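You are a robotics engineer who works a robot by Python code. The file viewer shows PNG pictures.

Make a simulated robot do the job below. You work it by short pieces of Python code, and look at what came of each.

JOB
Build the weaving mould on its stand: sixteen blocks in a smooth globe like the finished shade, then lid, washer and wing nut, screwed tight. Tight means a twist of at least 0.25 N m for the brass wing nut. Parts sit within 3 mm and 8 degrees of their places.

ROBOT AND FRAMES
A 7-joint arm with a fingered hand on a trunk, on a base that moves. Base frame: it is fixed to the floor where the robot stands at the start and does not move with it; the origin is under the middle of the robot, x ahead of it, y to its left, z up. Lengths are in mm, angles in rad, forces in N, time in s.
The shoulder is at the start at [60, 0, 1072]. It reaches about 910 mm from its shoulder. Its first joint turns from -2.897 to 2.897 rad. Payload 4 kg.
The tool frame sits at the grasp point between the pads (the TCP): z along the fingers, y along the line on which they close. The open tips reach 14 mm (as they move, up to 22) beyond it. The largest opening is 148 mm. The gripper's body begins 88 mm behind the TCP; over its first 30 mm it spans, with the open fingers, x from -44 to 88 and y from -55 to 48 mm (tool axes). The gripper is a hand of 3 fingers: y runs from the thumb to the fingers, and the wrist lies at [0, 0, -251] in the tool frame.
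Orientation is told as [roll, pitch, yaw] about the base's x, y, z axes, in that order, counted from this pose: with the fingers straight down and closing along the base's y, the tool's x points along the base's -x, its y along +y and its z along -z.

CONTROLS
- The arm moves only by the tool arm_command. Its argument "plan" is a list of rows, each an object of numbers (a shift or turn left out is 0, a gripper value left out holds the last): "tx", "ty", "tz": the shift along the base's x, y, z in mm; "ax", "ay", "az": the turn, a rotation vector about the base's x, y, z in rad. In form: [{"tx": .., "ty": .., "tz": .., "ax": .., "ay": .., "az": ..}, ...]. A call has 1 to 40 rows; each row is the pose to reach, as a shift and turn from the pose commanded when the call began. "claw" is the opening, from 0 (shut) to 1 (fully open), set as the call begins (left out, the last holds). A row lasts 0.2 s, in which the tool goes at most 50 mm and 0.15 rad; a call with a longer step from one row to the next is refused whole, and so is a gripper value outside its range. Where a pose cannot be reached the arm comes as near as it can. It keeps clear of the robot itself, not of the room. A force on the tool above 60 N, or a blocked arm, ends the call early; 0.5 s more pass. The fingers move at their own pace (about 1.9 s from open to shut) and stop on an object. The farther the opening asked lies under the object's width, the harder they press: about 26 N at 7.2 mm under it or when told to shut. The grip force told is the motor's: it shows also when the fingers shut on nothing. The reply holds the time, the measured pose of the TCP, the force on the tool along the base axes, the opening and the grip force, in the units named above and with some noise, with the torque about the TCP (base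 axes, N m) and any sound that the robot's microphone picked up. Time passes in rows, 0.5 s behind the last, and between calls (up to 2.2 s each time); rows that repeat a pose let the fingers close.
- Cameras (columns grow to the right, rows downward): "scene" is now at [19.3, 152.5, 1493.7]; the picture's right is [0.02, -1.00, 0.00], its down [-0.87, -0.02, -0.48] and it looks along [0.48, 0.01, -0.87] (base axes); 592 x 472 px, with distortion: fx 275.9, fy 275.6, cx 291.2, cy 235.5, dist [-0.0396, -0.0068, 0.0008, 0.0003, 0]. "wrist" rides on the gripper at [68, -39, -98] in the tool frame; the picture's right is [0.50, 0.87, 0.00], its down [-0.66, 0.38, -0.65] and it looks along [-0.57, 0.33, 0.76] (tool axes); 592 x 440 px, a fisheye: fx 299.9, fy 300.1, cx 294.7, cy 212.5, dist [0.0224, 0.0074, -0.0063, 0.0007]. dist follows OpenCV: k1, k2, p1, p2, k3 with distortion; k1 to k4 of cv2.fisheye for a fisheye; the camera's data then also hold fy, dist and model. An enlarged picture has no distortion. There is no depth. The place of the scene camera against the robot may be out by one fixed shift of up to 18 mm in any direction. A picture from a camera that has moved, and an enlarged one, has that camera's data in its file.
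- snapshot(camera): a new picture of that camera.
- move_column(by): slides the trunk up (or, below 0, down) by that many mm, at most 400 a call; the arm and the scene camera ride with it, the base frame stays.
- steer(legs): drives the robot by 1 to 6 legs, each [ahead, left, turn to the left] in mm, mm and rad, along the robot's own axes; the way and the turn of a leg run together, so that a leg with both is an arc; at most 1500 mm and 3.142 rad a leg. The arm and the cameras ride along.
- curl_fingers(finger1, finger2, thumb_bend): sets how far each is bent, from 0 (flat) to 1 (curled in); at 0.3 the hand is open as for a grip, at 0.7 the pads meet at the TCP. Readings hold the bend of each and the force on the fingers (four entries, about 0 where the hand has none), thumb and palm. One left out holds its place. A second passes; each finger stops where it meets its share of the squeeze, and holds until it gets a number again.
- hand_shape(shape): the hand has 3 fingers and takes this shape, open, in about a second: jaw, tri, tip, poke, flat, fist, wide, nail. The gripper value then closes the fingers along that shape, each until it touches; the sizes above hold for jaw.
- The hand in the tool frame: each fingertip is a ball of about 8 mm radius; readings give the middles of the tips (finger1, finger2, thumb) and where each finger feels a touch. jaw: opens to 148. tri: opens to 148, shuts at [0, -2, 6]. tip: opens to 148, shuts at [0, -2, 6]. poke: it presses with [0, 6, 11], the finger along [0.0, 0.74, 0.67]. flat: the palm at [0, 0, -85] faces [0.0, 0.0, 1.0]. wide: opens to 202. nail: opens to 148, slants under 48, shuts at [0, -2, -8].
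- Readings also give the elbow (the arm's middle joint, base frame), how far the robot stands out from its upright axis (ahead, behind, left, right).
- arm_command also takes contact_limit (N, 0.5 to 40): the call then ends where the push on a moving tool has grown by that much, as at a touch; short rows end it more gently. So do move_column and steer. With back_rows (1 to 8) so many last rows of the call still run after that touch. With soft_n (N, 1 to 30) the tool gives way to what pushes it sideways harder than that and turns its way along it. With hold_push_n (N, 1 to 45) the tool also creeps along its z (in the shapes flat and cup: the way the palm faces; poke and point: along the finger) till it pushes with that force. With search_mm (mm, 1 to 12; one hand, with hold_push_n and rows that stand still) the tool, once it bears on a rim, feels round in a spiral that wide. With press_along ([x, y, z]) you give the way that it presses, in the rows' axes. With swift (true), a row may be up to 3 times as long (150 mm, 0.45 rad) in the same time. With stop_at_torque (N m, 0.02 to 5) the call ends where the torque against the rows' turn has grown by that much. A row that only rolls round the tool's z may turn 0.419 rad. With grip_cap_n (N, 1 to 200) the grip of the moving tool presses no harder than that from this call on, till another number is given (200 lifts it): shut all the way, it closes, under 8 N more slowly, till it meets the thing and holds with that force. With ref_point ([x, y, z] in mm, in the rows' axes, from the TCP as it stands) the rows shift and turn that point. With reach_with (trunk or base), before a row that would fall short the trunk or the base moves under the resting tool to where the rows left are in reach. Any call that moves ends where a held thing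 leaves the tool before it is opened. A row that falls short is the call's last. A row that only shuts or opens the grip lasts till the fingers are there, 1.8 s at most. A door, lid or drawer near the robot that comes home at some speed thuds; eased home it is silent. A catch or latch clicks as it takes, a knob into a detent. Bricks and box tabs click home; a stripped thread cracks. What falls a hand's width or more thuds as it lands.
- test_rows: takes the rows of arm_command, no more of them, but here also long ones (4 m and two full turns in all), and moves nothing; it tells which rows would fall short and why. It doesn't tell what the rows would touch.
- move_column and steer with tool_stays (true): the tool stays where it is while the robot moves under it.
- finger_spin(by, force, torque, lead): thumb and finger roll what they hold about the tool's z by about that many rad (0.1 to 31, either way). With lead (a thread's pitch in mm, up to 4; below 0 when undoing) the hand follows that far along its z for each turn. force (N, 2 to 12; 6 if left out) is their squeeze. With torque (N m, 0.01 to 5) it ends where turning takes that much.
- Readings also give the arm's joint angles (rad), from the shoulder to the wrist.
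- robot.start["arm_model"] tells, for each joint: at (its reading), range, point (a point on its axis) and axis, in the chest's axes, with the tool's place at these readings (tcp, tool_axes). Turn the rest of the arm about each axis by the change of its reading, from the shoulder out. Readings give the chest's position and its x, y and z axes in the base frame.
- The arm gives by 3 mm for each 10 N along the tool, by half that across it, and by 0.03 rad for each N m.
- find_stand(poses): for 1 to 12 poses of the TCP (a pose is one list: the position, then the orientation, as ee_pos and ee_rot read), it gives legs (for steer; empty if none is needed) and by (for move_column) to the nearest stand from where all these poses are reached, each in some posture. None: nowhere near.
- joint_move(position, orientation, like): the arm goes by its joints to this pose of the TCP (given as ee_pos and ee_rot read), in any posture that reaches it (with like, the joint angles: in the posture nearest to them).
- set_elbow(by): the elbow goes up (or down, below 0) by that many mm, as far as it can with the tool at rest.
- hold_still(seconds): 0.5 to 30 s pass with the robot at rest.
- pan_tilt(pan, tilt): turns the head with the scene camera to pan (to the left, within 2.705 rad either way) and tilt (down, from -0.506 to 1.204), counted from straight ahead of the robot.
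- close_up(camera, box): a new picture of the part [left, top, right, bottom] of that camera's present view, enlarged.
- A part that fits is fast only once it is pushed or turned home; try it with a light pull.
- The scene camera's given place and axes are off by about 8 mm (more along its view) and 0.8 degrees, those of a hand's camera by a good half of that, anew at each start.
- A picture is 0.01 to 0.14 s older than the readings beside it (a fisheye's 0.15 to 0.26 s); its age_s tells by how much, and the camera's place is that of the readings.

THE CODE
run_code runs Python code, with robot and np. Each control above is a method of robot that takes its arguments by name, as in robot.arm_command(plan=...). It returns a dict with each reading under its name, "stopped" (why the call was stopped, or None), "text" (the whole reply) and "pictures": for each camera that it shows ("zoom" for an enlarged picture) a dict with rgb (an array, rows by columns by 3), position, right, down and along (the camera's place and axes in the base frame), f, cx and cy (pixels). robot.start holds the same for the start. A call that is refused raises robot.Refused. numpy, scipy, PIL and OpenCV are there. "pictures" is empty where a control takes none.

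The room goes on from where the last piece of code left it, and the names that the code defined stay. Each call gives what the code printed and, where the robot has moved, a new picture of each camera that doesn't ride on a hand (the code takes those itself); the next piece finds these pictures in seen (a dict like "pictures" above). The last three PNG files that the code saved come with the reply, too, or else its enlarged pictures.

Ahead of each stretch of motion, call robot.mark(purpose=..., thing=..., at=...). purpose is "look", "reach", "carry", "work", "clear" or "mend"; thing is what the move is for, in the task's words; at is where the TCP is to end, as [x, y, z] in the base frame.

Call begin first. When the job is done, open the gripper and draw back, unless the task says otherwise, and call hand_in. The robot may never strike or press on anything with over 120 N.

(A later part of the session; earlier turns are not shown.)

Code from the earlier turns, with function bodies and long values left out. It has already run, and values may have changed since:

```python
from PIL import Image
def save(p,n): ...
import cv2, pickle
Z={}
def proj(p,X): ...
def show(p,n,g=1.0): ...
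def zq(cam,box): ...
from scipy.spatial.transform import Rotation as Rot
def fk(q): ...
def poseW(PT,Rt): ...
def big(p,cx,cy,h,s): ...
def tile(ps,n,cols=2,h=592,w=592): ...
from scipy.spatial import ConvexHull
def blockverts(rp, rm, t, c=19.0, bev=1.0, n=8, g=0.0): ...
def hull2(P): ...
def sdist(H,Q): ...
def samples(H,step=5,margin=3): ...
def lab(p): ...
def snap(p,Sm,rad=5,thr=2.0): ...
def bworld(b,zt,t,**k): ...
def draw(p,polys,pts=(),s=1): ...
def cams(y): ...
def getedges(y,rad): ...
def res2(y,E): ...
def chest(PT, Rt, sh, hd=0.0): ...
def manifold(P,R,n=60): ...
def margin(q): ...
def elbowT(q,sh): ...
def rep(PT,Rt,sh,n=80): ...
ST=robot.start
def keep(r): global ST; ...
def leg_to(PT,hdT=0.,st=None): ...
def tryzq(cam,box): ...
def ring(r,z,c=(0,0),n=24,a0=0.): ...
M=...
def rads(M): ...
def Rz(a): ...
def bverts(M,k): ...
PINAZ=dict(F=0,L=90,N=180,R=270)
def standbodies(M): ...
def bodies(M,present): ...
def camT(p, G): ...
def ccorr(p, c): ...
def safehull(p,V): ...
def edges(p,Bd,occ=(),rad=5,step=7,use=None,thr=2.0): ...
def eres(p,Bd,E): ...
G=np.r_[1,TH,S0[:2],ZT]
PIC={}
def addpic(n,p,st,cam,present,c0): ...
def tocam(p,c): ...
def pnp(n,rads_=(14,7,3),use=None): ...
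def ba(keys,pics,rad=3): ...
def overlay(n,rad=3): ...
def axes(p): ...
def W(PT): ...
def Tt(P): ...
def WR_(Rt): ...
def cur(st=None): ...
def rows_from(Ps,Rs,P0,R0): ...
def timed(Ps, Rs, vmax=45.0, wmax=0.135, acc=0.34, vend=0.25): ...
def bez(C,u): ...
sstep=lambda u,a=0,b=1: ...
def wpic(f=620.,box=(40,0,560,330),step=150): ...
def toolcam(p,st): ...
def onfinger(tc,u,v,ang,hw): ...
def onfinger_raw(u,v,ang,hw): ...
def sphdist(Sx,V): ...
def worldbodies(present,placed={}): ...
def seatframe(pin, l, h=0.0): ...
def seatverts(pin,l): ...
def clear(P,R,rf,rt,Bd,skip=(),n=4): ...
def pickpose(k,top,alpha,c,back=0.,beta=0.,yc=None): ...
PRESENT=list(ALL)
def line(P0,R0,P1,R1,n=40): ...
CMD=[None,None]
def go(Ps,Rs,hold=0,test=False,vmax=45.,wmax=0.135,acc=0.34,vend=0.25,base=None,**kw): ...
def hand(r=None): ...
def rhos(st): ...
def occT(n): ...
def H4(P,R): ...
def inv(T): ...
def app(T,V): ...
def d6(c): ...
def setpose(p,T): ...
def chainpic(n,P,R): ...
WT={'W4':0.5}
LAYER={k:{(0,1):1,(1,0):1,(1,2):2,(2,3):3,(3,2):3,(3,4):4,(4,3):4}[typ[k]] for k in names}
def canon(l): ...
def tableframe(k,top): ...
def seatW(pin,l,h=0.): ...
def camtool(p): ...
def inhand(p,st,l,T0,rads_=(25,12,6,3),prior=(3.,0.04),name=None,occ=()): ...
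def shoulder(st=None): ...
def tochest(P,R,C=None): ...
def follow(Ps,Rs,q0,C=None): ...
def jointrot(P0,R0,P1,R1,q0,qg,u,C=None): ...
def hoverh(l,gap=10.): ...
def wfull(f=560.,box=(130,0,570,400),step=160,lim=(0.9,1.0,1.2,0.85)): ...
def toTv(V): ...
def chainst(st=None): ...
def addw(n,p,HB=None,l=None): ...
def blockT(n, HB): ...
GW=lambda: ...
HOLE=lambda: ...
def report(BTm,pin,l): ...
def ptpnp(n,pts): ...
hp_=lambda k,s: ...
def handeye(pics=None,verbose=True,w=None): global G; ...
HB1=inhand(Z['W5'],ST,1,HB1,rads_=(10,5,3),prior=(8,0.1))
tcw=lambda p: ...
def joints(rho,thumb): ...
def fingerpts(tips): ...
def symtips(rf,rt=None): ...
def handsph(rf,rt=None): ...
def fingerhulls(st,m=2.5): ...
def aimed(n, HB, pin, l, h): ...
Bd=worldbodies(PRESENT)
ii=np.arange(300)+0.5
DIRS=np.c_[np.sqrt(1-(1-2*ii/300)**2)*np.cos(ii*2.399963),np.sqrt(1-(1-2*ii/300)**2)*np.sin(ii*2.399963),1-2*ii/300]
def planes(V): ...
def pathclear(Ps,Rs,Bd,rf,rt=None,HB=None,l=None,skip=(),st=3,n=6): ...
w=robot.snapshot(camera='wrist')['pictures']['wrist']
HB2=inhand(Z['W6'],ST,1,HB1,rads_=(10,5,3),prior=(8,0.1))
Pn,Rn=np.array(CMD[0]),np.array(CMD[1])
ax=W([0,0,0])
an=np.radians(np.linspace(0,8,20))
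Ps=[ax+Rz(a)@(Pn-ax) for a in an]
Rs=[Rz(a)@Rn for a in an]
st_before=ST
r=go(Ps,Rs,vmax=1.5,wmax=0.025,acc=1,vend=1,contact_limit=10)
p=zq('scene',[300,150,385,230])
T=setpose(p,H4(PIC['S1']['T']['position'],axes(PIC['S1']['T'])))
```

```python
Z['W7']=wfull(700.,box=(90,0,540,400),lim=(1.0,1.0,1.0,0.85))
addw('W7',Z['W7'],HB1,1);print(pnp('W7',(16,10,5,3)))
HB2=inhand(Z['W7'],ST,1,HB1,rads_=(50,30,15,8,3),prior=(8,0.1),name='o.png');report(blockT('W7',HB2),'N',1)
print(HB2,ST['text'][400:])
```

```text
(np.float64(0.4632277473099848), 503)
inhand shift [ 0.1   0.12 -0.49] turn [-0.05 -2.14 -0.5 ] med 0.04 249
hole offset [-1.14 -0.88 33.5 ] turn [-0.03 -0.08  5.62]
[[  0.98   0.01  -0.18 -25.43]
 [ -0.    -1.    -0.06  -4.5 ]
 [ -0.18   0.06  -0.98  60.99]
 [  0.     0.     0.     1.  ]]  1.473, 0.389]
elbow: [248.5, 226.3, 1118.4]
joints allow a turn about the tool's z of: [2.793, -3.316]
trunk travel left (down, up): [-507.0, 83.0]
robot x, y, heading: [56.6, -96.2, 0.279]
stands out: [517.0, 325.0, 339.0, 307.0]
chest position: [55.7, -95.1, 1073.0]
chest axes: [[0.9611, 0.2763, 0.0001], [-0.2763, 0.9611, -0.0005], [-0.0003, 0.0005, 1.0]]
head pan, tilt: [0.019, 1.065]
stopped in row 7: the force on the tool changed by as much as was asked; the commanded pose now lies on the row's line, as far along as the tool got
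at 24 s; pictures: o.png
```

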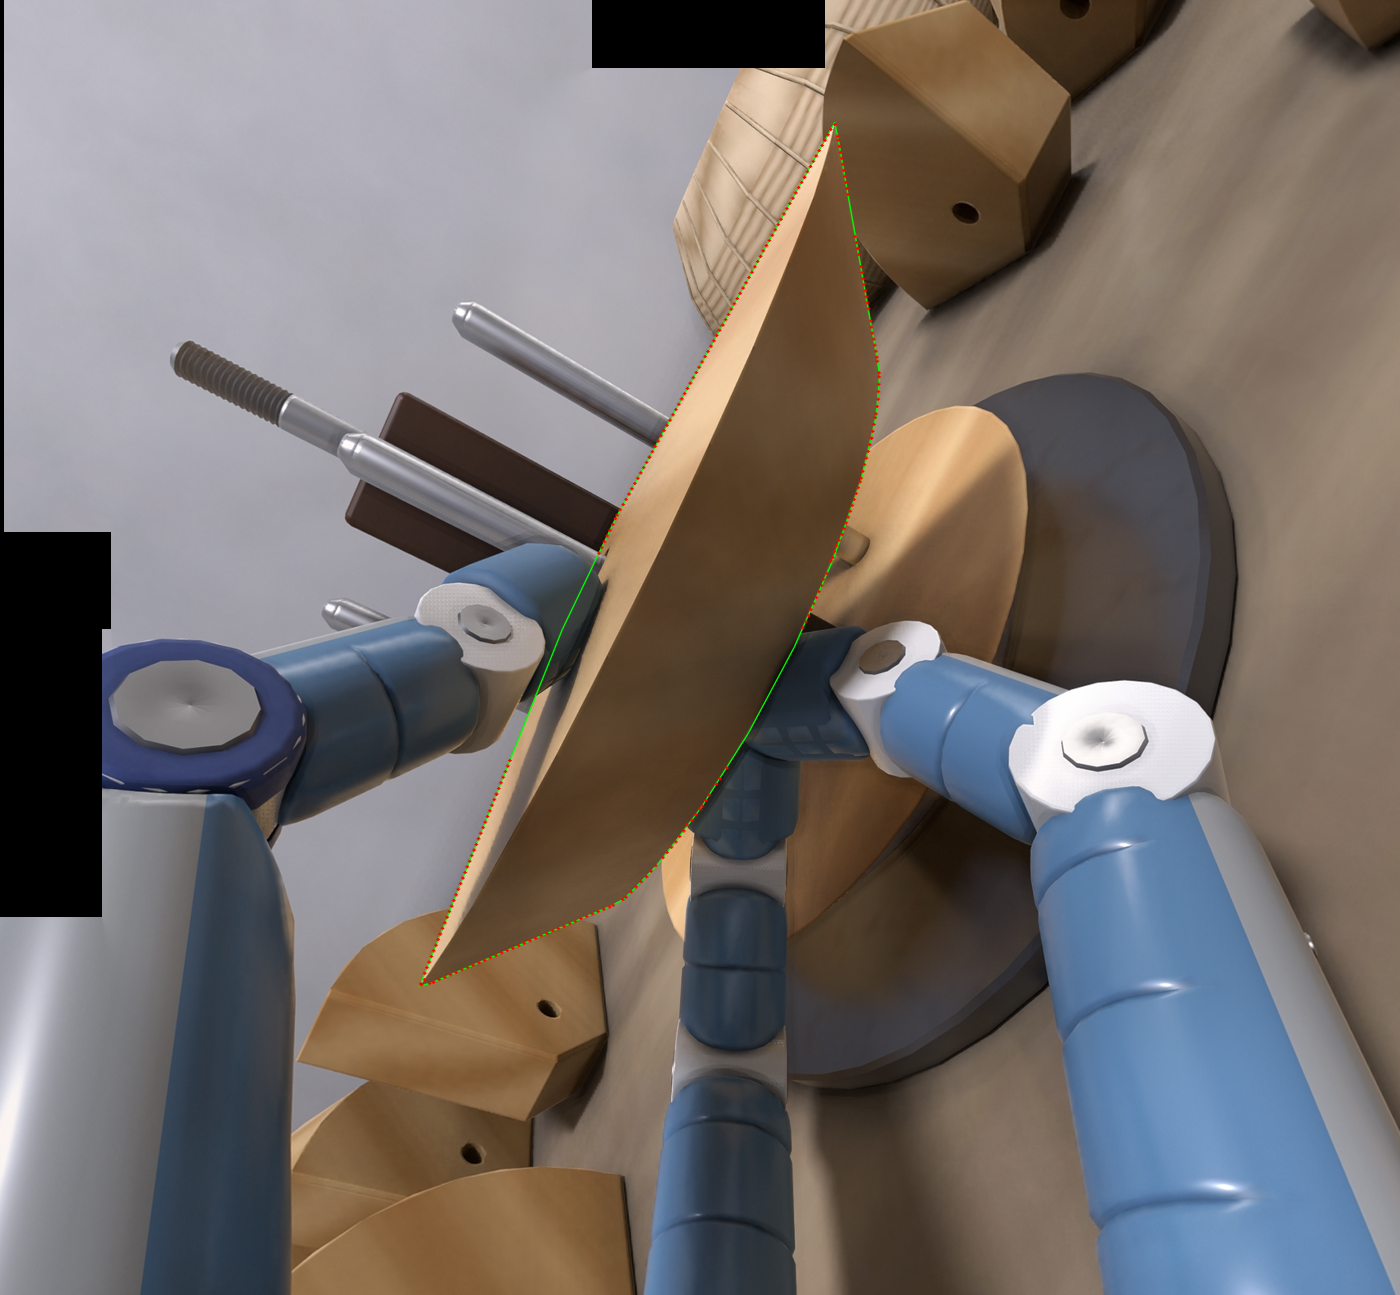

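```python
def truepose(n):  # tool pose from the picture
    T=PIC[n]['T'];tc=camtool(PIC[n]['p'])
    return GW()@H4(T['position']*G[0],axes(T))@inv(H4(tc['position'],axes(tc)))
Tn=truepose('W7');print(Tn[:3,3],ST['ee_pos'])
WT['W7']=0.3;WT['W6']=0.5
CMD[:]=[Tn[:3,3]-np.array(ST['wrist_force'])*0.15,Tn[:3,:3]]
Tb=seatW('N',1,32.5)@inv(HB2)
robot.mark(purpose='carry',thing='bottom-layer block',at=list(map(float,Tb[:3,3])))
r=go(*line(*CMD,Tb[:3,3],Tb[:3,:3]),vmax=3,wmax=0.05,acc=1,vend=0.5,hold=1)
Z['W8']=wfull(700.,box=(90,0,540,400),lim=(1.0,1.0,1.0,0.85))
addw('W8',Z['W8'],HB2,1);print(pnp('W8',(16,10,5,3)))
HB2=inhand(Z['W8'],ST,1,HB2,rads_=(30,15,8,3),prior=(8,0.1));report(blockT('W8',HB2),'N',1);print(truepose('W8')[:3,3]-CMD[0])
```

```text
[529.07  66.66 826.11] [529.0, 67.3, 826.8]
rows 4 stopped None t 25.3 err [ 0.02 -0.03  1.94] [ 0.05 -0.18 -0.7 ] F [-5.6, 1.7, -0.6] M [0.04, -0.01, -0.06] q [-0.887, 1.304, -0.225, 2.093, -1.731, 1.45, 0.269] {}
(np.float64(0.3876105323237688), 530)
inhand shift [ 0.02 -0.1  -0.05] turn [-0.2   0.79 -0.14] med 0.03 249
hole offset [-0.13 -0.49 33.1 ] turn [ 0.42 -0.24  0.93]
[ 0.02 -0.8   0.6 ]
at 25 s; pictures: scene, 256_zoom.png, 257_zoom.png, 258_zoom.png
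```

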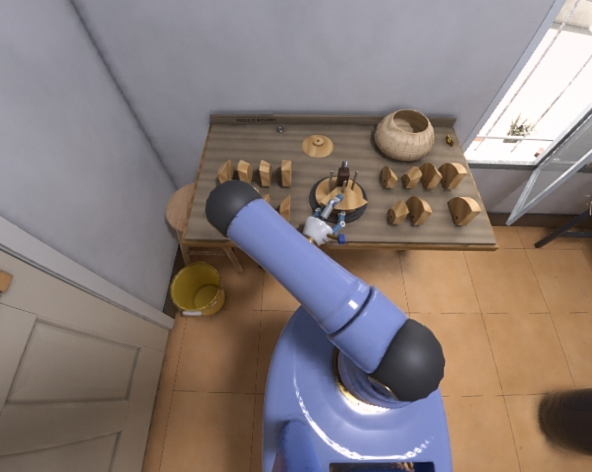

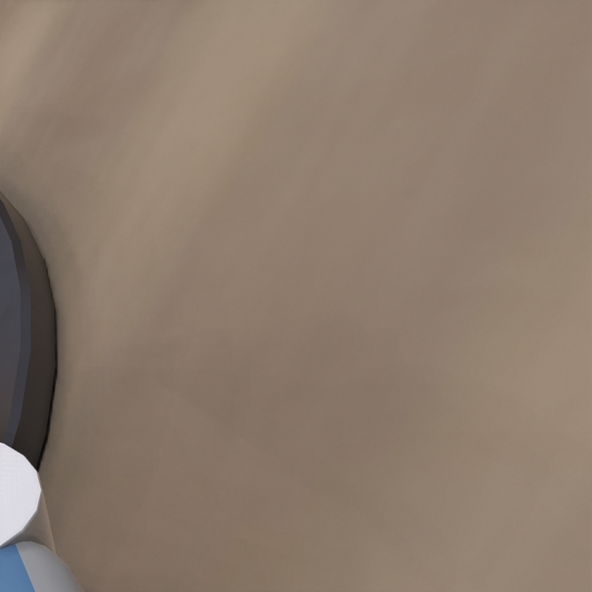

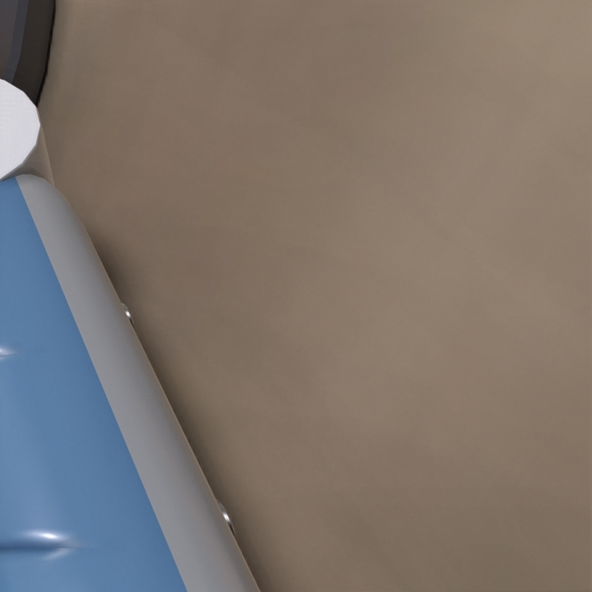

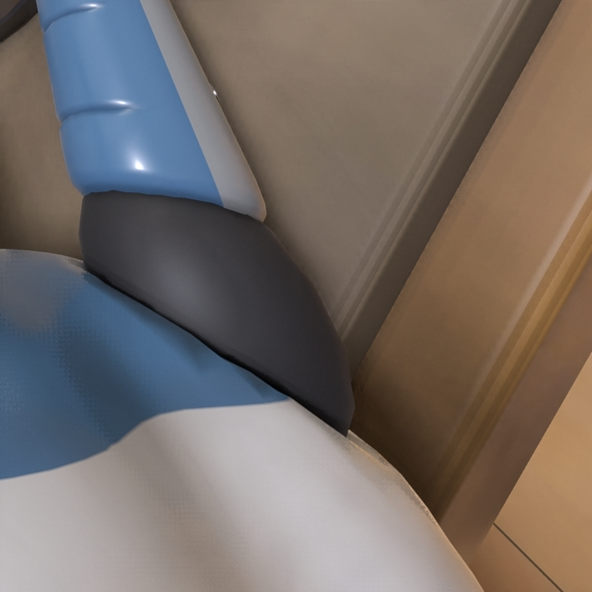

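```python
def outdir(HB,R,tips):
    c=app(inv(HB),np.mean(np.array(tips)[:2],0));d=c-HOLE();d[1]=0;d=R@HB[:3,:3]@d;d[2]=0;return d/np.linalg.norm(d)
P0,R0=CMD;d=outdir(HB2,R0,ST['fingertips']);print(d@Rz(G[1]))
P1=P0+d*62
Ps,Rs=line(P0,R0,P1,R0)
print(pathclear(Ps,Rs,worldbodies(PRESENT),31,31),go(Ps,Rs,vmax=14,acc=0.15,test=True))
robot.mark(purpose='clear',thing='bottom-layer block',at=list(map(float,P1)))
r=go(Ps,Rs,vmax=14,acc=0.15,vend=0.4,claw=46/148);hand();print(r['text'][-200:])
def sceneT(p): return setpose(p,SCT)
SCT=H4(PIC['S1']['T']['position'],axes(PIC['S1']['T']))
p=sceneT(zq('scene',[300,150,385,230]))
Image.fromarray(draw(p,[hull2(proj(p,seatverts('N',1)))],s=2)).save('s.png')
w=robot.snapshot(camera='wrist')['pictures']['wrist'];save(w,'w.png')
```

```text
[-0.92  0.4   0.  ]
[('plate', (3.4, 'h25', 0.0)), ('table', (8.2, 'h63', 0.0)), ('pinN', (16.8, 'h47', 0.0)), ('foot', (17.1, 'h22', 0.0)), ('post', (27.4, 'h31', 0.0)), ('pinL', (33.1, 'h31', 0.0))] (10, 'every row is in reach\nfingertips at the last pose, as now bent (base frame): [[469.0, 75.0, 815.0], [473.0, 85.0, 815.0], [474.0, 79.0, 853.0]]')
rows 9 stopped None t 27.5 err [ 0.75 -0.23  2.14] [ 0.12 -0.15 -0.81] F [0.3, 0.3, 0.2] M [0.05, 0.0, 0.0] q [-0.976, 1.295, -0.124, 2.159, -1.595, 1.517, 0.307] {}
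{'width': 46.4, 'grip_force': 0.0, 'bend': [0.58, 0.58, 0.57], 'finger forces': [0.1, 0.0, 0.1, 0.1, 0.1, 0.1], 'fingertips': [[27.3, 15.7, 6.0], [-26.8, 14.9, 5.8], [-0.5, -31.7, 6.0]]}
]
stands out: [480.0, 325.0, 352.0, 307.0]
chest position: [55.9, -95.3, 1073.0]
chest axes: [[0.961, 0.2765, 0.0001], [-0.2765, 0.961, -0.0002], [-0.0001, 0.0002, 1.0]]
head pan, tilt: [0.019, 1.065]
at 27 s; pictures: scene, s.png, w.png
```

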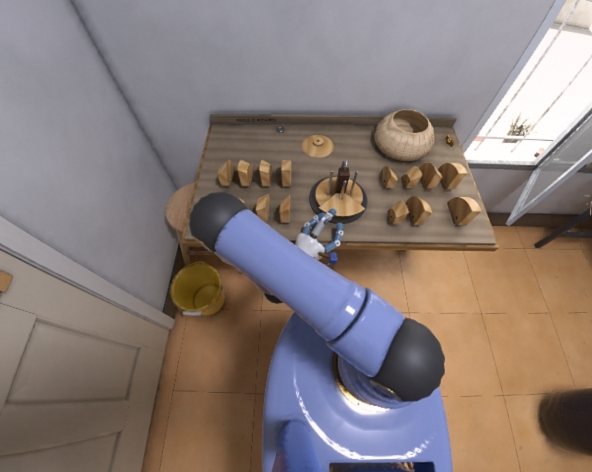

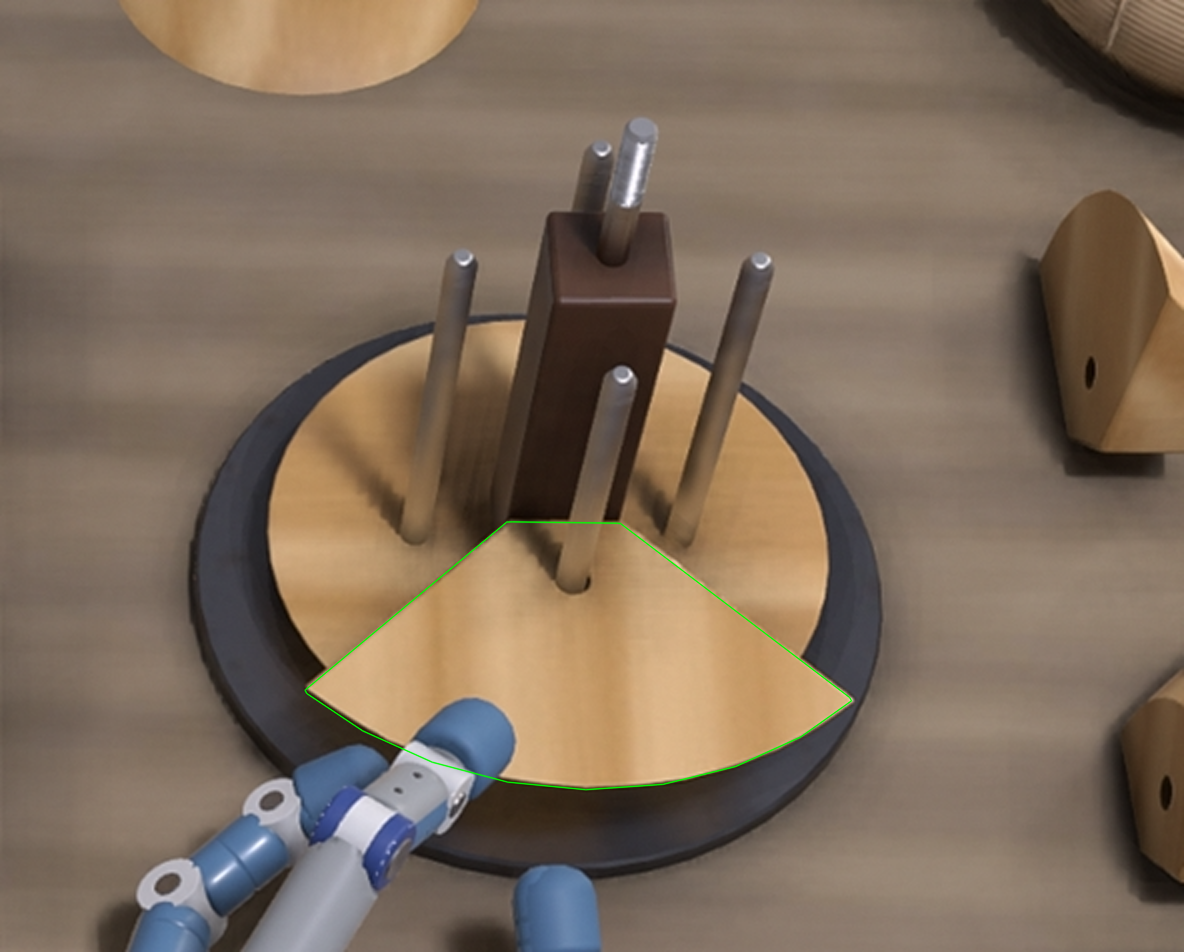

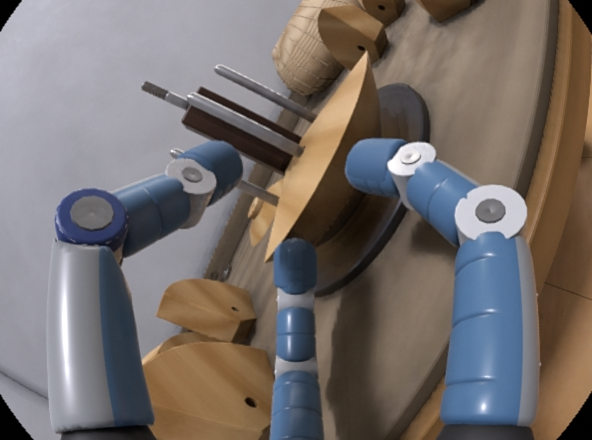

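```python
PLACED={('N',1):np.zeros(3)}   # (pin, layer) -> radial, tangential shift and yaw
def placedverts(M,pin,l,d):
    a=np.radians(PINAZ[pin]);c=M['pr']*np.array([np.cos(a),np.sin(a),0]);return (seatverts(pin,l)-c)@Rz(d[2]).T+c+Rz(a)@np.array([d[0],d[1],0])
_bodies0=bodies
def bodies(M,present):
    b=_bodies0(M,[k for k in present if isinstance(k,str)])
    for k in present:
        if isinstance(k,tuple): b[k[0]+str(k[1])+'s']=placedverts(M,*k,PLACED[k])
    return b
PRESENT.append(('N',1))
def edges(p,Bd,occ=(),rad=5,step=7,use=None,thr=2.0):
    H={};I={};EQ={};o=p['position']
    for k,V in Bd.items():
        if ((V-o)@p['along']).min()<10: continue
        P=proj(p,V);I[k]=ConvexHull(P).vertices;H[k]=P[I[k]]
    OH=[h for h in (safehull(p,V) for V in occ) if h is not None];E={};hh,ww=p['rgb'].shape[:2]
    def solid(k):
        if k not in EQ:
            V=Bd[k]
            if np.ptp(V[:,2])<1e-6: V=np.r_[V,V.mean(0)+(V-V.mean(0))*0.7+[0,0,-12 if k=='plate' else 16]]
            EQ[k]=ConvexHull(V).equations
        return EQ[k]
    def assoc(k,Q):
        h=H[k];Ee=np.roll(h,-1,0)-h;N=np.c_[Ee[:,1],-Ee[:,0]]/np.maximum(np.linalg.norm(Ee,axis=1),1e-6)[:,None]
        j=np.argmax(Q@N.T-np.sum(h*N,1),1);return I[k][j],np.roll(I[k],-1)[j]
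    for k in H:
        if use is not None and k not in use: continue
        Sm=samples(H[k],step,2.)
        if not len(Sm):continue
        Sm=Sm[(Sm[:,0]>0)&(Sm[:,0]<ww)&(Sm[:,1]>0)&(Sm[:,1]<hh)]
        for h in OH:
            if len(Sm): Sm=Sm[sdist(h,Sm[:,:2])>rad+2]
        if not len(Sm):continue
        # depth of each outline sample, then hide those that another body covers
        i,j=assoc(k,Sm[:,:2]);P=proj(p,Bd[k]);zz=(Bd[k]-o)@p['along'];e=P[j]-P[i];s=np.clip(np.sum((Sm[:,:2]-P[i])*e,1)/np.maximum(np.sum(e*e,1),1e-9),0,1)
        z=1/((1-s)/zz[i]+s/zz[j]);ok=np.ones(len(Sm),bool)
        for off in(-rad-1,0,rad+1):
            q=Sm[:,:2]+off*Sm[:,2:];D=p['along']+np.outer((q[:,0]-p['cx'])/p['f'],p['right'])+np.outer((q[:,1]-p['cy'])/p['f'],p['down'])
            for m in H:
                if m==k: continue
                ins=ok&(sdist(H[m],q)<0)
                if not ins.any(): continue
                eq=solid(m);den=D[ins]@eq[:,:3].T;tt=np.where(den<-1e-9,-(eq[:,:3]@o+eq[:,3])/np.where(den<-1e-9,den,-1),-1e9).max(1)
                ok[np.flatnonzero(ins)[tt<z[ins]-(3 if off>0 else 0.3)]]=False
        Sm=Sm[ok]
        if not len(Sm):continue
        Q=snap(p,Sm,rad,thr)
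        if len(Q): Q=Q[p['rgb'][np.clip(Q[:,1].astype(int),0,hh-1),np.clip(Q[:,0].astype(int),0,ww-1)].sum(1)>12]
        if len(Q): E[k]=(Q,*assoc(k,Q))
    return E,H
NW=[9]
def look(HB=None,l=None,rads_=(14,7,3),anchor=True,img=None,f=640.,use=None):
    n='W%d'%NW[0];NW[0]+=1
    addw(n,wfull(f,box=(90,0,560,400),lim=(1.0,1.0,1.15,0.85)),HB,l)
    fit=pnp(n,rads_,use=use);Tn=truepose(n);P,R=cur(PIC[n]['st']);Pr,Rr=cur()
    print(n,'fit',np.round(fit,2),'pic-cmd',Tn[:3,3]-P,np.degrees(Rot.from_matrix(Tn[:3,:3]@R.T).as_rotvec()),'pic-read',Tn[:3,3]-Pr,np.degrees(Rot.from_matrix(Tn[:3,:3]@Rr.T).as_rotvec()))
    a=overlay(n);Image.fromarray(cv2.resize(a,None,fx=0.6,fy=0.6,interpolation=cv2.INTER_AREA)).save(img or 'o.png')
    if anchor: CMD[:]=[Tn[:3,3],Tn[:3,:3]]
    return n
look()
up=np.array([0,0,1.]);U=np.linspace(0,1,150)
def armclear(Q,Bd,C=None):
    C=shoulder() if C is None else C;eqs={k:planes(V) for k,V in Bd.items()};best={};tr=1e9
    for q in Q:
        pts=fk(q)[2];X=np.array([pts[3]*(1-s)+pts[5]*s for s in np.linspace(0,1,8)]+[pts[1]*(1-s)+pts[3]*s for s in(0.6,0.8)]);rr=np.r_[np.linspace(62,52,8),55,55]
        tr=min(tr,np.min(np.hypot(np.maximum(np.hypot(X[:8,0]-60,X[:8,1])-168,0),np.maximum(X[:8,2]+162,0))-rr[:8]));X=app(C,X)
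        for k,eq in eqs.items(): best[k]=min(best.get(k,1e9),float(np.min(np.max(X@eq[:,:3].T+eq[:,3],1)-rr)))
    return [(k,round(v)) for k,v in sorted(best.items(),key=lambda kv:kv[1])[:2]]+[('trunk',round(tr))]
def check(Ps,Rs,q0,tips,HB=None,l=None,pres=None,C=None,skip=(),tag=''):
    Bd=worldbodies(PRESENT if pres is None else pres)
    Q,em=follow(list(Ps[::3])+[Ps[-1]],list(Rs[::3])+[Rs[-1]],q0,C)
    print(tag,'rows',len(timed(Ps,Rs)[0]),'ik',round(em,1),'margin',round(min(map(margin,Q)),2),'q',Q[-1],'arm',armclear(Q[::3],Bd,C))
    print('    ',pathclear(Ps,Rs,Bd,tips,None,HB,l,skip=skip,n=5))
    return Q[-1]
def reachpath(P0,R0,q0,k,top,alpha,c,qg,yc=None,beta=0.,out=None,mid=None,C=None,rot=(0.08,0.8),app_=150):
    P1,R1=pickpose(k,top,alpha,c,0,beta,yc);a=P1-pickpose(k,top,alpha,c,1,beta,yc)[0]
    Rs,qb,e=jointrot(P0,R0,P1,R1,q0,qg,sstep(U,*rot),C)
    out=up*110 if out is None else out
    mid=(P0+P1)/2+up*150 if mid is None else mid
    return bez([P0,P0+out,mid,P1-a*(app_+30),P1-a*app_,P1-a*app_*0.6,P1],U),Rs
def carrypath(P0,R0,q0,HB,pin,l,qg,mid=None,C=None,gap=12,rot=(0.16,0.97),lift=170,inn=110):
    Tg=seatW(pin,l,hoverh(l,gap))@inv(HB);P1,R1=Tg[:3,3],Tg[:3,:3]
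    Rs,qb,e=jointrot(P0,R0,P1,R1,q0,qg,sstep(U,*rot),C)
    rad=WR_(Rz(np.radians(PINAZ[pin])))[:,0];d=rad-R1[:,2];d[2]=0;d/=np.linalg.norm(d)
    mid=(P0+P1+d*inn)/2 if mid is None else mid;mid=np.r_[mid[:2],max(mid[2],G[4]+240)]
    return bez([P0,P0+up*lift,P0+up*(lift+20),mid,P1+d*inn+up*55,P1+up*28,P1],U),Rs
QP={1:[0.3,1.0,-0.4,1.2,0.3,1.2,0.8],-1:[0.3,1.0,-0.4,1.2,0.3,1.2,-2.2]}
QL={1:[-0.6,1.0,0.1,2.2,-1.8,1.6,0.2],-1:[0.8,1.1,0.2,2.3,1.85,1.4,-0.45]}
GT=[[22,13,4.5],[-22,13,4.5],[0,-26,4.3]]
def dry(P0,R0,q0,k,top,alpha,c,pin,h,pres,C=None,qp=None,ql=None,yc=None,rk={},ck={},w=60):
    l=LAYER[k];pres=list(pres)
    Ps,Rs=reachpath(P0,R0,q0,k,top,alpha,c,qp or QP[top],yc=yc,C=C,**rk);q=check(Ps,Rs,q0,w/2+8,pres=pres,C=C,tag='reach '+k)
    P0,R0=Ps[-1],Rs[-1];HB=inv(H4(P0,R0))@tableframe(k,top);pres.remove(k)
    Ps,Rs=carrypath(P0,R0,q,HB,pin,l,ql or QL[top],C=C,**ck);q=check(Ps,Rs,q,GT,HB,l,pres=pres,C=C,skip=('table',),tag='carry')
    Tb=seatW(pin,l,h)@inv(HB);Ps,Rs=line(Ps[-1],Rs[-1],Tb[:3,3],Tb[:3,:3],12);q=check(Ps,Rs,q,GT,pres=pres,C=C,tag='lower')
    d=outdir(HB,Rs[-1],GT);Ps,Rs=line(Ps[-1],Rs[-1],Ps[-1]+d*55,Rs[-1],12);q=check(Ps,Rs,q,31,pres=pres,C=C,tag='out')
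    PLACED.setdefault((pin,l),np.zeros(3))
    return Ps[-1],Rs[-1],q,pres+[(pin,l)]
s1=dry(*CMD,ST['joint angles'],'C4',1,80,(50,58),'N',29,PRESENT)
s2=dry(*s1[:3],'C2',-1,85,(42,55),'N',29,s1[3])
s3=dry(*s2[:3],'C1',1,60,(34,38),'N',25,s2[3])
```

```text
W9 fit [  0.37 608.  ] pic-cmd [ 4.22 -0.97 -0.6 ] [ 0.23 -0.15 -0.7 ] pic-read [ 3.47 -0.73 -2.74] [ 0.1  -0.    0.12]
reach C4 rows 34 ik 1496.8 margin 0.0 q [ 2.86  2.03 -1.03  0.03 -0.83  2.01 -3.  ] arm [('stud', 20), ('pinL', 34), ('trunk', 37)]
     [('N1s', (2.6, 'h31', 0.02)), ('stud', (2.7, 'h75', 0.38)), ('C4', (4.1, 'h31', 0.94)), ('table', (14.2, 'h52', 0.0)), ('pinN', (26.0, 'h73', 0.34))]
carry rows 44 ik 1380.1 margin 0.0 q [ 2.86  2.03 -1.87  0.03 -1.68  2.01 -3.  ] arm [('table', 482), ('N1s', 544), ('trunk', 61)]
     [('post', (-48.4, 'h74', 0.62)), ('pinR', (-44.7, 'h74', 0.6)), ('A1', (-42.1, 'h76', 0.7)), ('D1', (-38.3, 'h77', 0.52)), ('plate', (-36.7, 'h77', 0.58))]
lower rows 4 ik 1298.5 margin 0.0 q [ 2.86  0.64 -1.25  0.03 -1.05  1.4  -3.  ] arm [('table', 582), ('C1', 612), ('trunk', 229)]
     [('N1s', (-0.2, 'h23', 0.92)), ('pinN', (26.0, 'h31', 0.25)), ('plate', (31.8, 'h26', 0.92)), ('table', (40.2, 'h51', 0.92)), ('post', (42.9, 'h31', 0.25))]
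out rows 4 ik 1209.3 margin 0.0 q [ 2.86  2.05 -1.83  0.03 -1.61  2.01 -3.  ] arm [('table', 522), ('C1', 571), ('trunk', 106)]
     [('N1s', (-0.7, 'h23', 0.0)), ('pinN', (26.2, 'h31', 0.0)), ('plate', (30.5, 'h26', 0.0)), ('table', (40.2, 'h51', 0.0)), ('post', (41.7, 'h31', 0.0))]
reach C2 rows 35 ik 1423.1 margin 0.0 q [ 2.86  2.06 -1.05  0.03 -0.79  2.01 -3.  ] arm [('table', 475), ('N2s', 534), ('trunk', 55)]
     [('C2', (-44.7, 'h76', 0.22)), ('C1', (-19.4, 'h73', 0.22)), ('table', (-16.8, 'h72', 0.02)), ('N2s', (-15.1, 'h10', 0.0)), ('N1s', (-7.4, 'h6', 0.0))]
carry rows 31 ik 1229.6 margin 0.0 q [ 2.86  1.23 -0.96  0.03 -0.71  2.01 -3.  ] arm [('table', 491), ('N2s', 545), ('trunk', 69)]
     [('C1', (-4.5, 'blk', 0.0)), ('post', (10.7, 'blk', 0.99)), ('stud', (11.4, 'blk', 0.99)), ('pinN', (14.2, 'blk', 0.99)), ('pinL', (27.4, 'blk', 0.99))]
lower rows 3 ik 1192.5 margin 0.0 q [ 2.86  2.06 -1.73  0.03 -1.46  2.01 -3.  ] arm [('table', 490), ('N2s', 545), ('trunk', 68)]
     [('N2s', (-1.1, 'h6', 0.92)), ('pinN', (21.4, 'h15', 0.25)), ('N1s', (26.2, 'h5', 0.92)), ('post', (35.2, 'h15', 0.92)), ('pinR', (43.2, 'h13', 0.25))]
out rows 4 ik 1231.4 margin 0.0 q [ 2.86  1.02 -2.25  0.03 -1.96  1.64 -3.  ] arm [('table', 505), ('N2s', 555), ('trunk', 84)]
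     [('N2s', (-1.1, 'h7', 0.0)), ('pinN', (22.7, 'h15', 0.0)), ('N1s', (25.5, 'h6', 0.0)), ('post', (33.6, 'h15', 0.0)), ('pinR', (40.5, 'h14', 0.0))]
reach C1 rows 23 ik 1454.8 margin 0.0 q [ 2.86  1.55 -2.3   0.03 -1.89  1.81 -3.  ] arm [('table', 479), ('N2s', 536), ('trunk', 58)]
     [('D1', (0.5, 'h78', 0.99)), ('C1', (4.1, 'h31', 0.94)), ('N3s', (11.3, 'h15', 0.0)), ('table', (13.6, 'h15', 0.99)), ('D2', (23.5, 'h5', 0.94))]
carry rows 51 ik 1413.9 margin 0.0 q [ 2.86  2.05 -1.79  0.03 -1.38  2.01 -3.  ] arm [('table', 484), ('N2s', 540), ('trunk', 63)]
     [('N2s', (-51.3, 'h72', 0.62)), ('N1s', (-46.8, 'h73', 0.62)), ('foot', (-42.1, 'h75', 0.6)), ('N3s', (-36.4, 'h72', 0.64)), ('plate', (-30.5, 'h74', 0.6))]
lower rows 2 ik 1197.1 margin 0.0 q [ 2.86  0.85 -2.31  0.03 -1.89  1.64 -3.  ] arm [('table', 505), ('N2s', 555), ('trunk', 85)]
     [('N3s', (-2.9, 'h24', 0.92)), ('pinN', (14.4, 'h31', 0.75)), ('N2s', (21.1, 'h21', 0.92)), ('post', (26.0, 'h31', 0.92)), ('pinL', (36.5, 'h31', 0.92))]
out rows 4 ik 1252.2 margin 0.0 q [ 2.86  0.79 -0.83  0.03 -0.39  2.01 -3.  ] arm [('table', 583), ('N3s', 600), ('trunk', 348)]
     [('N3s', (-3.7, 'h24', 0.0)), ('pinN', (18.4, 'h31', 0.0)), ('N2s', (20.3, 'h21', 0.0)), ('post', (26.5, 'h31', 0.0)), ('pinL', (34.2, 'h31', 0.0))]
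at 27 s; pictures: o.png
```

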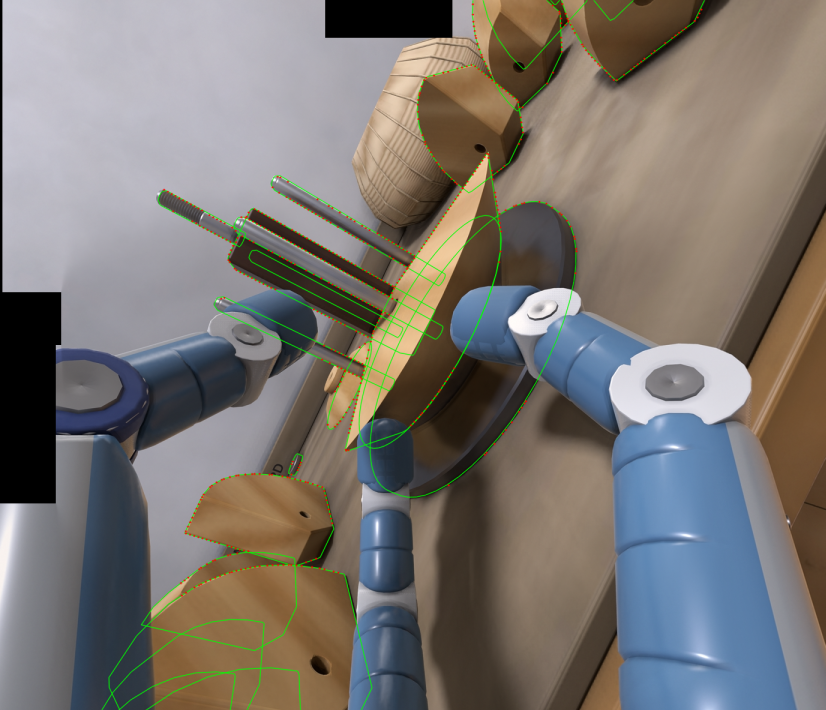

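```python
Pc,Rc=cur(PIC['W9']['st']);CMD[0]=Pc+np.array([0.6,-0.5,0.4]);WT['W9']=0.05
def reachpath(P0,R0,q0,k,top,alpha,c,qg,yc=None,beta=0.,out=None,mid=None,C=None,rot=(0.08,0.8),app_=130):
    P1,R1=pickpose(k,top,alpha,c,0,beta,yc);a=P1-pickpose(k,top,alpha,c,1,beta,yc)[0]
    Rs,qb,e=jointrot(P0,R0,P1,R1,q0,qg,sstep(U,*rot),C)
    if e>1: print('goal not reached',e,qb)
    if out is None:
        o=P0-W([0,0,0]);o[2]=0;out=up*120+o/np.linalg.norm(o)*25
    if mid is None:
        m=Tt((P0+P1)/2);mid=W([min(m[0],-170),m[1],210])
    return bez([P0,P0+out,mid,P1-a*(app_+30),P1-a*app_,P1-a*app_*0.6,P1],U),Rs
s1=dry(*CMD,ST['joint angles'],'C4',1,95,(52,58),'N',30,PRESENT)
s2=dry(*s1[:3],'C2',-1,88,(44,55),'N',31,s1[3])
s3=dry(*s2[:3],'C1',1,68,(34,38),'N',28,s2[3])
save(w,'w.png')
```

```text
reach C4 rows 35 ik 0.0 margin 0.15 q [ 0.53  0.94 -0.3   1.33  0.4   0.86  0.62] arm [('stud', 54), ('pinN', 70), ('trunk', 22)]
     [('C4', (3.9, 'h31', 0.9)), ('N1s', (8.3, 'h31', 0.0)), ('table', (16.6, 'h52', 0.0)), ('plate', (35.2, 'h31', 0.0)), ('foot', (35.6, 'h31', 0.0))]
carry rows 34 ik 0.0 margin 0.32 q [-0.72  0.96 -0.04  2.16 -1.56  1.54 -0.03] arm [('A2', 82), ('A1', 104), ('trunk', 122)]
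     [('post', (10.7, 'blk', 0.99)), ('stud', (11.4, 'blk', 0.99)), ('pinN', (20.1, 'blk', 0.99)), ('pinL', (27.4, 'blk', 0.99)), ('pinR', (27.4, 'blk', 0.99))]
lower rows 4 ik 0.0 margin 0.41 q [-0.72  1.15 -0.04  2.04 -1.56  1.54  0.05] arm [('table', 69), ('A2', 88), ('trunk', 117)]
     [('N1s', (-1.2, 'h21', 0.92)), ('pinN', (20.7, 'h31', 0.92)), ('plate', (30.1, 'h24', 0.92)), ('A1', (32.8, 'h66', 0.75)), ('post', (39.2, 'h30', 0.25))]
out rows 4 ik 0.0 margin 0.42 q [-0.78  1.15  0.03  2.15 -1.46  1.58  0.16] arm [('table', 58), ('A1', 88), ('trunk', 93)]
     [('N1s', (-1.4, 'h22', 0.0)), ('pinN', (19.2, 'h31', 0.0)), ('plate', (29.0, 'h24', 0.0)), ('A1', (32.8, 'h66', 0.0)), ('post', (35.9, 'h31', 0.0))]
reach C2 rows 26 ik 0.0 margin 0.24 q [ 0.58  0.78  0.2   1.65 -0.22  0.77 -1.85] arm [('A1', 88), ('stud', 91), ('trunk', 70)]
     [('C2', (4.1, 'h15', 0.94)), ('N2s', (5.0, 'h31', 0.0)), ('C1', (10.1, 'h8', 0.99)), ('N1s', (13.1, 'h30', 0.0)), ('table', (44.5, 'h51', 0.0))]
carry rows 34 ik 0.0 margin 0.25 q [ 0.79  0.96  0.2   2.3   1.74  1.43 -0.13] arm [('C1', 119), ('table', 123), ('trunk', 78)]
     [('post', (10.7, 'blk', 0.99)), ('stud', (11.4, 'blk', 0.99)), ('C1', (12.0, 'h7', 0.0)), ('pinN', (14.2, 'blk', 0.99)), ('pinL', (27.4, 'blk', 0.99))]
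lower rows 3 ik 0.0 margin 0.27 q [ 0.78  1.08  0.18  2.23  1.73  1.44 -0.18] arm [('table', 91), ('C1', 106), ('trunk', 78)]
     [('N2s', (0.6, 'h6', 0.92)), ('pinN', (20.0, 'h15', 0.92)), ('N1s', (27.7, 'h5', 0.92)), ('post', (34.8, 'h15', 0.5)), ('pinR', (43.5, 'h13', 0.25))]
out rows 4 ik 0.0 margin 0.23 q [ 0.86  1.08  0.1   2.33  1.61  1.49 -0.27] arm [('table', 86), ('C1', 104), ('trunk', 50)]
     [('N2s', (0.4, 'h6', 0.0)), ('pinN', (20.9, 'h15', 0.0)), ('N1s', (27.3, 'h5', 0.0)), ('post', (33.0, 'h15', 0.0)), ('pinR', (40.8, 'h13', 0.0))]
reach C1 rows 22 ik 0.0 margin 0.14 q [ 0.1   0.99 -0.33  1.38  0.16  1.18  1.15] arm [('table', 130), ('D1', 152), ('trunk', 42)]
     [('C1', (4.1, 'h31', 0.92)), ('N3s', (10.5, 'h15', 0.0)), ('D1', (10.8, 'h78', 0.99)), ('N2s', (13.5, 'h15', 0.0)), ('table', (17.7, 'h15', 0.99))]
carry rows 33 ik 0.0 margin 0.11 q [-0.75  0.98 -0.23  2.44 -2.14  1.55  0.33] arm [('A2', 49), ('A1', 68), ('trunk', 29)]
     [('N3s', (8.5, 'h23', 0.99)), ('post', (10.7, 'blk', 0.99)), ('D1', (10.8, 'h78', 0.0)), ('stud', (11.4, 'blk', 0.99)), ('pinN', (12.6, 'blk', 0.99))]
lower rows 1 ik 0.0 margin 0.13 q [-0.75  1.02 -0.23  2.42 -2.14  1.56  0.34] arm [('table', 126), ('A1', 144), ('trunk', 30)]
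     [('N3s', (-1.1, 'h23', 0.92)), ('pinN', (12.8, 'h31', 0.92)), ('post', (22.9, 'h31', 0.25)), ('N2s', (24.1, 'h21', 0.92)), ('pinL', (33.7, 'h31', 0.75))]
out rows 4 ik 0.0 margin 0.04 q [-0.82  1.03 -0.13  2.53 -1.99  1.64  0.42] arm [('table', 125), ('A1', 144), ('trunk', -2)]
     [('N3s', (-1.2, 'h23', 0.0)), ('pinN', (16.6, 'h31', 0.0)), ('post', (22.8, 'h31', 0.0)), ('N2s', (23.3, 'h21', 0.0)), ('pinL', (30.9, 'h31', 0.0))]
at 27 s; pictures: w.png
```

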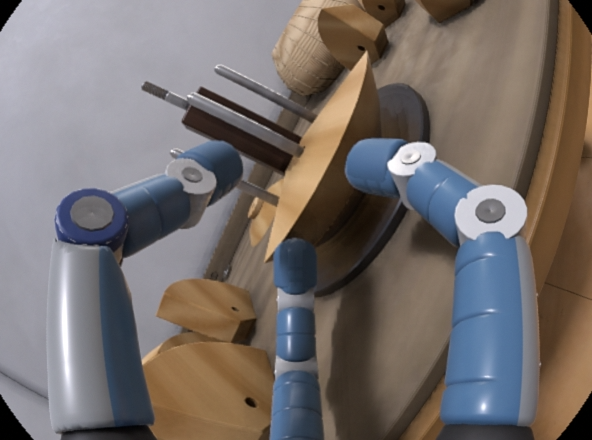

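```python
job=dict(k='C4',top=1,alpha=95,c=(47,56),beta=13,pin='N')
Ps,Rs=reachpath(*CMD,ST['joint angles'],job['k'],job['top'],job['alpha'],job['c'],QP[1],beta=job['beta'],out=up*120+W([-1,0.2,0])*0+WR_(np.eye(3))@np.array([-30,0,0]))
q=check(Ps,Rs,ST['joint angles'],64/2+8,tag='reach')
print(go(Ps,Rs,test=True))
print(pathclear(Ps[-1:],Rs[-1:],worldbodies(PRESENT),GT))
```

```text
reach rows 35 ik 0.0 margin 0.13 q [ 0.39  0.86 -0.36  1.54  0.24  0.58  0.8 ] arm [('stud', 73), ('pinN', 85), ('trunk', 18)]
     [('C4', (4.4, 'h31', 0.9)), ('N1s', (8.3, 'h31', 0.0)), ('table', (16.6, 'h52', 0.0)), ('plate', (34.3, 'h31', 0.0)), ('foot', (34.6, 'h31', 0.0))]
(35, 'every row is in reach\nfingertips at the last pose, as now bent (base frame): [[674.0, -314.0, 826.0], [622.0, -328.0, 821.0], [637.0, -277.0, 813.0]]')
[('C4', (-3.9, 'h47', 0.0)), ('D4', (42.6, 'h6', 0.0)), ('table', (45.1, 'h47', 0.0)), ('D3', (51.8, 'h78', 0.0)), ('C2', (54.1, 'h37', 0.0)), ('D2', (83.2, 'h78', 0.0))]
at 27 s; pictures: scene
```

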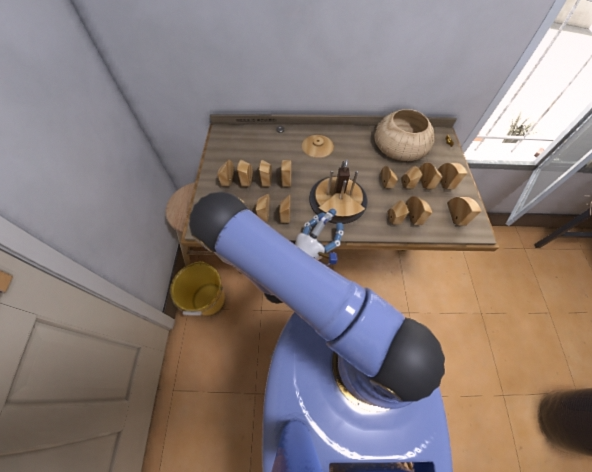

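```python
def vprof(Ps,v0=None,v1=None,d0=50,d1=70,vm=46.):
    s=np.r_[0,np.cumsum(np.linalg.norm(np.diff(np.array(Ps),axis=0),axis=1))];v=np.full(len(s),vm)
    if v0: v=np.minimum(v,np.interp(s,[d0,d0+50],[v0,vm]))
    if v1: v=np.minimum(v,np.interp(s[-1]-s,[d1,d1+50],[v1,vm]))
    return v[1:]
robot.mark(purpose='reach',thing='second-layer block',at=list(map(float,Ps[-1])))
print(len(timed(Ps,Rs,vprof(Ps,None,22),0.142)[0]))
r=go(Ps,Rs,vmax=vprof(Ps,None,22),wmax=0.142,hold=1,claw=64/148);hand()
n=look(anchor=False)
```

```text
36
rows 37 stopped None t 35.1 err [-0.87 -1.91  2.31] [-0.26  0.06 -0.01] F [0.0, 0.3, -0.1] M [0.04, 0.01, 0.01] q [0.375, 0.86, -0.372, 1.536, 0.244, 0.59, 0.799] {}
{'width': 64.2, 'grip_force': 0.1, 'bend': [0.53, 0.53, 0.53], 'finger forces': [0.0, 0.0, 0.0, 0.1, 0.1, 0.1], 'fingertips': [[34.7, 19.9, 5.6], [-35.4, 20.3, 6.4], [0.1, -40.3, 6.0]]}
W10 fit [  0.28 254.  ] pic-cmd [ 1.68 -1.63  1.06] [-0.27  0.14 -0.02] pic-read [ 2.55  0.29 -1.24] [-0.01  0.07 -0.  ]
at 35 s; pictures: scene, o.png
```

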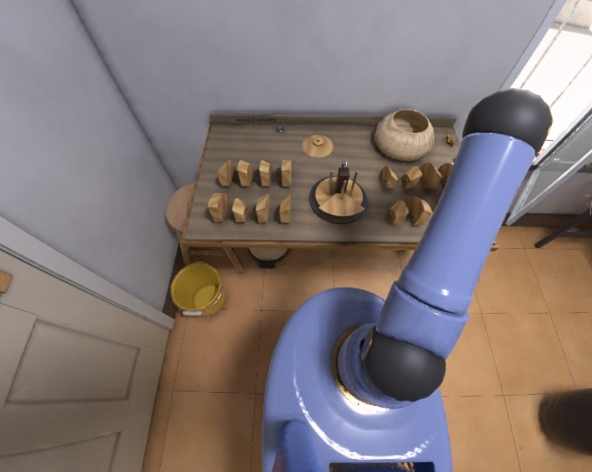

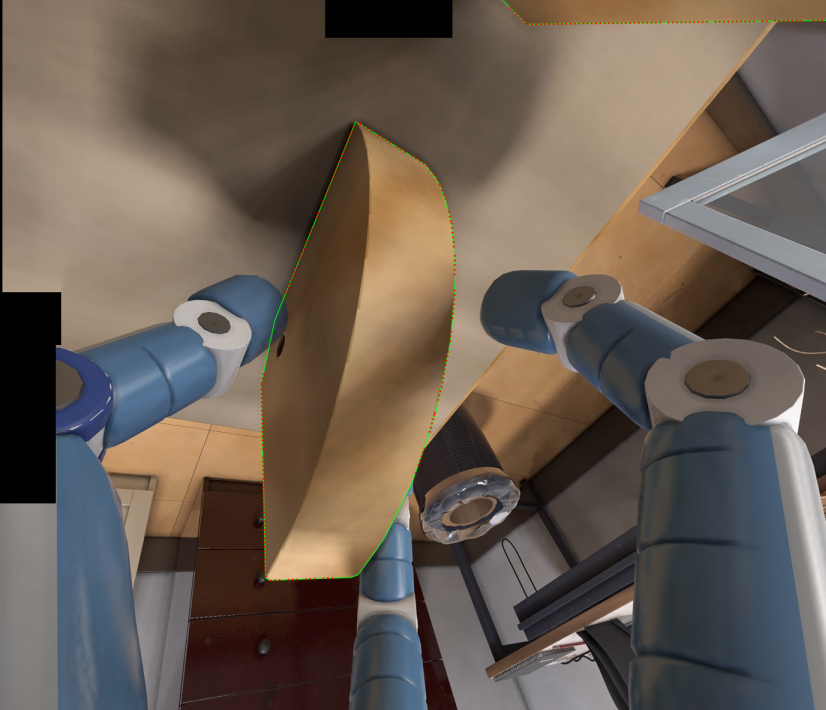

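```python
HB=inv(truepose(n))@tableframe('C4',1)
r=keep(robot.arm_command(plan=[dict(tx=0)],claw=33/148));hand();print(r['time_s'],r['wrist_force'])
def pitch(HB): return np.degrees(np.arcsin(-HB[2,1])).round(1),np.degrees(np.arcsin(HB[0,1])).round(1)
def wblock(): return wfull(640.,box=(160,0,420,370),lim=(0.6,1.0,0.6,0.75))
HB1=inhand(wblock(),ST,2,HB,rads_=(40,25,12,6,3),prior=(5,0.1),name='o.png');print(pitch(HB),pitch(HB1),[app(inv(HB1),t) for t in ST['fingertips']])
```

```text
{'width': 35.4, 'grip_force': 16.5, 'bend': [0.71, 0.71, 0.59], 'finger forces': [14.7, 15.0, 0.0, 0.1, 21.2, 0.1], 'fingertips': [[5.8, 11.7, -1.0], [-6.1, 12.2, -1.0], [0.4, -25.2, 5.4]], 'touch': [[4.0, 7.7, 2.6], [-4.0, 7.6, 0.9], [-0.6, -22.3, 5.0]]}
36.4 [0.4, -1.4, 0.4]
inhand shift [ 0.32 -6.26  4.84] turn [-16.99  -1.91  -1.2 ] med 0.04 220
(np.float64(13.2), np.float64(0.0)) (np.float64(-3.8), np.float64(0.1)) [array([ 53.9 , -20.3 ,  58.09]), array([ 42.02, -20.81,  57.46]), array([48.66, 16.94, 53.88])]
at 36 s; pictures: scene, o.png
```

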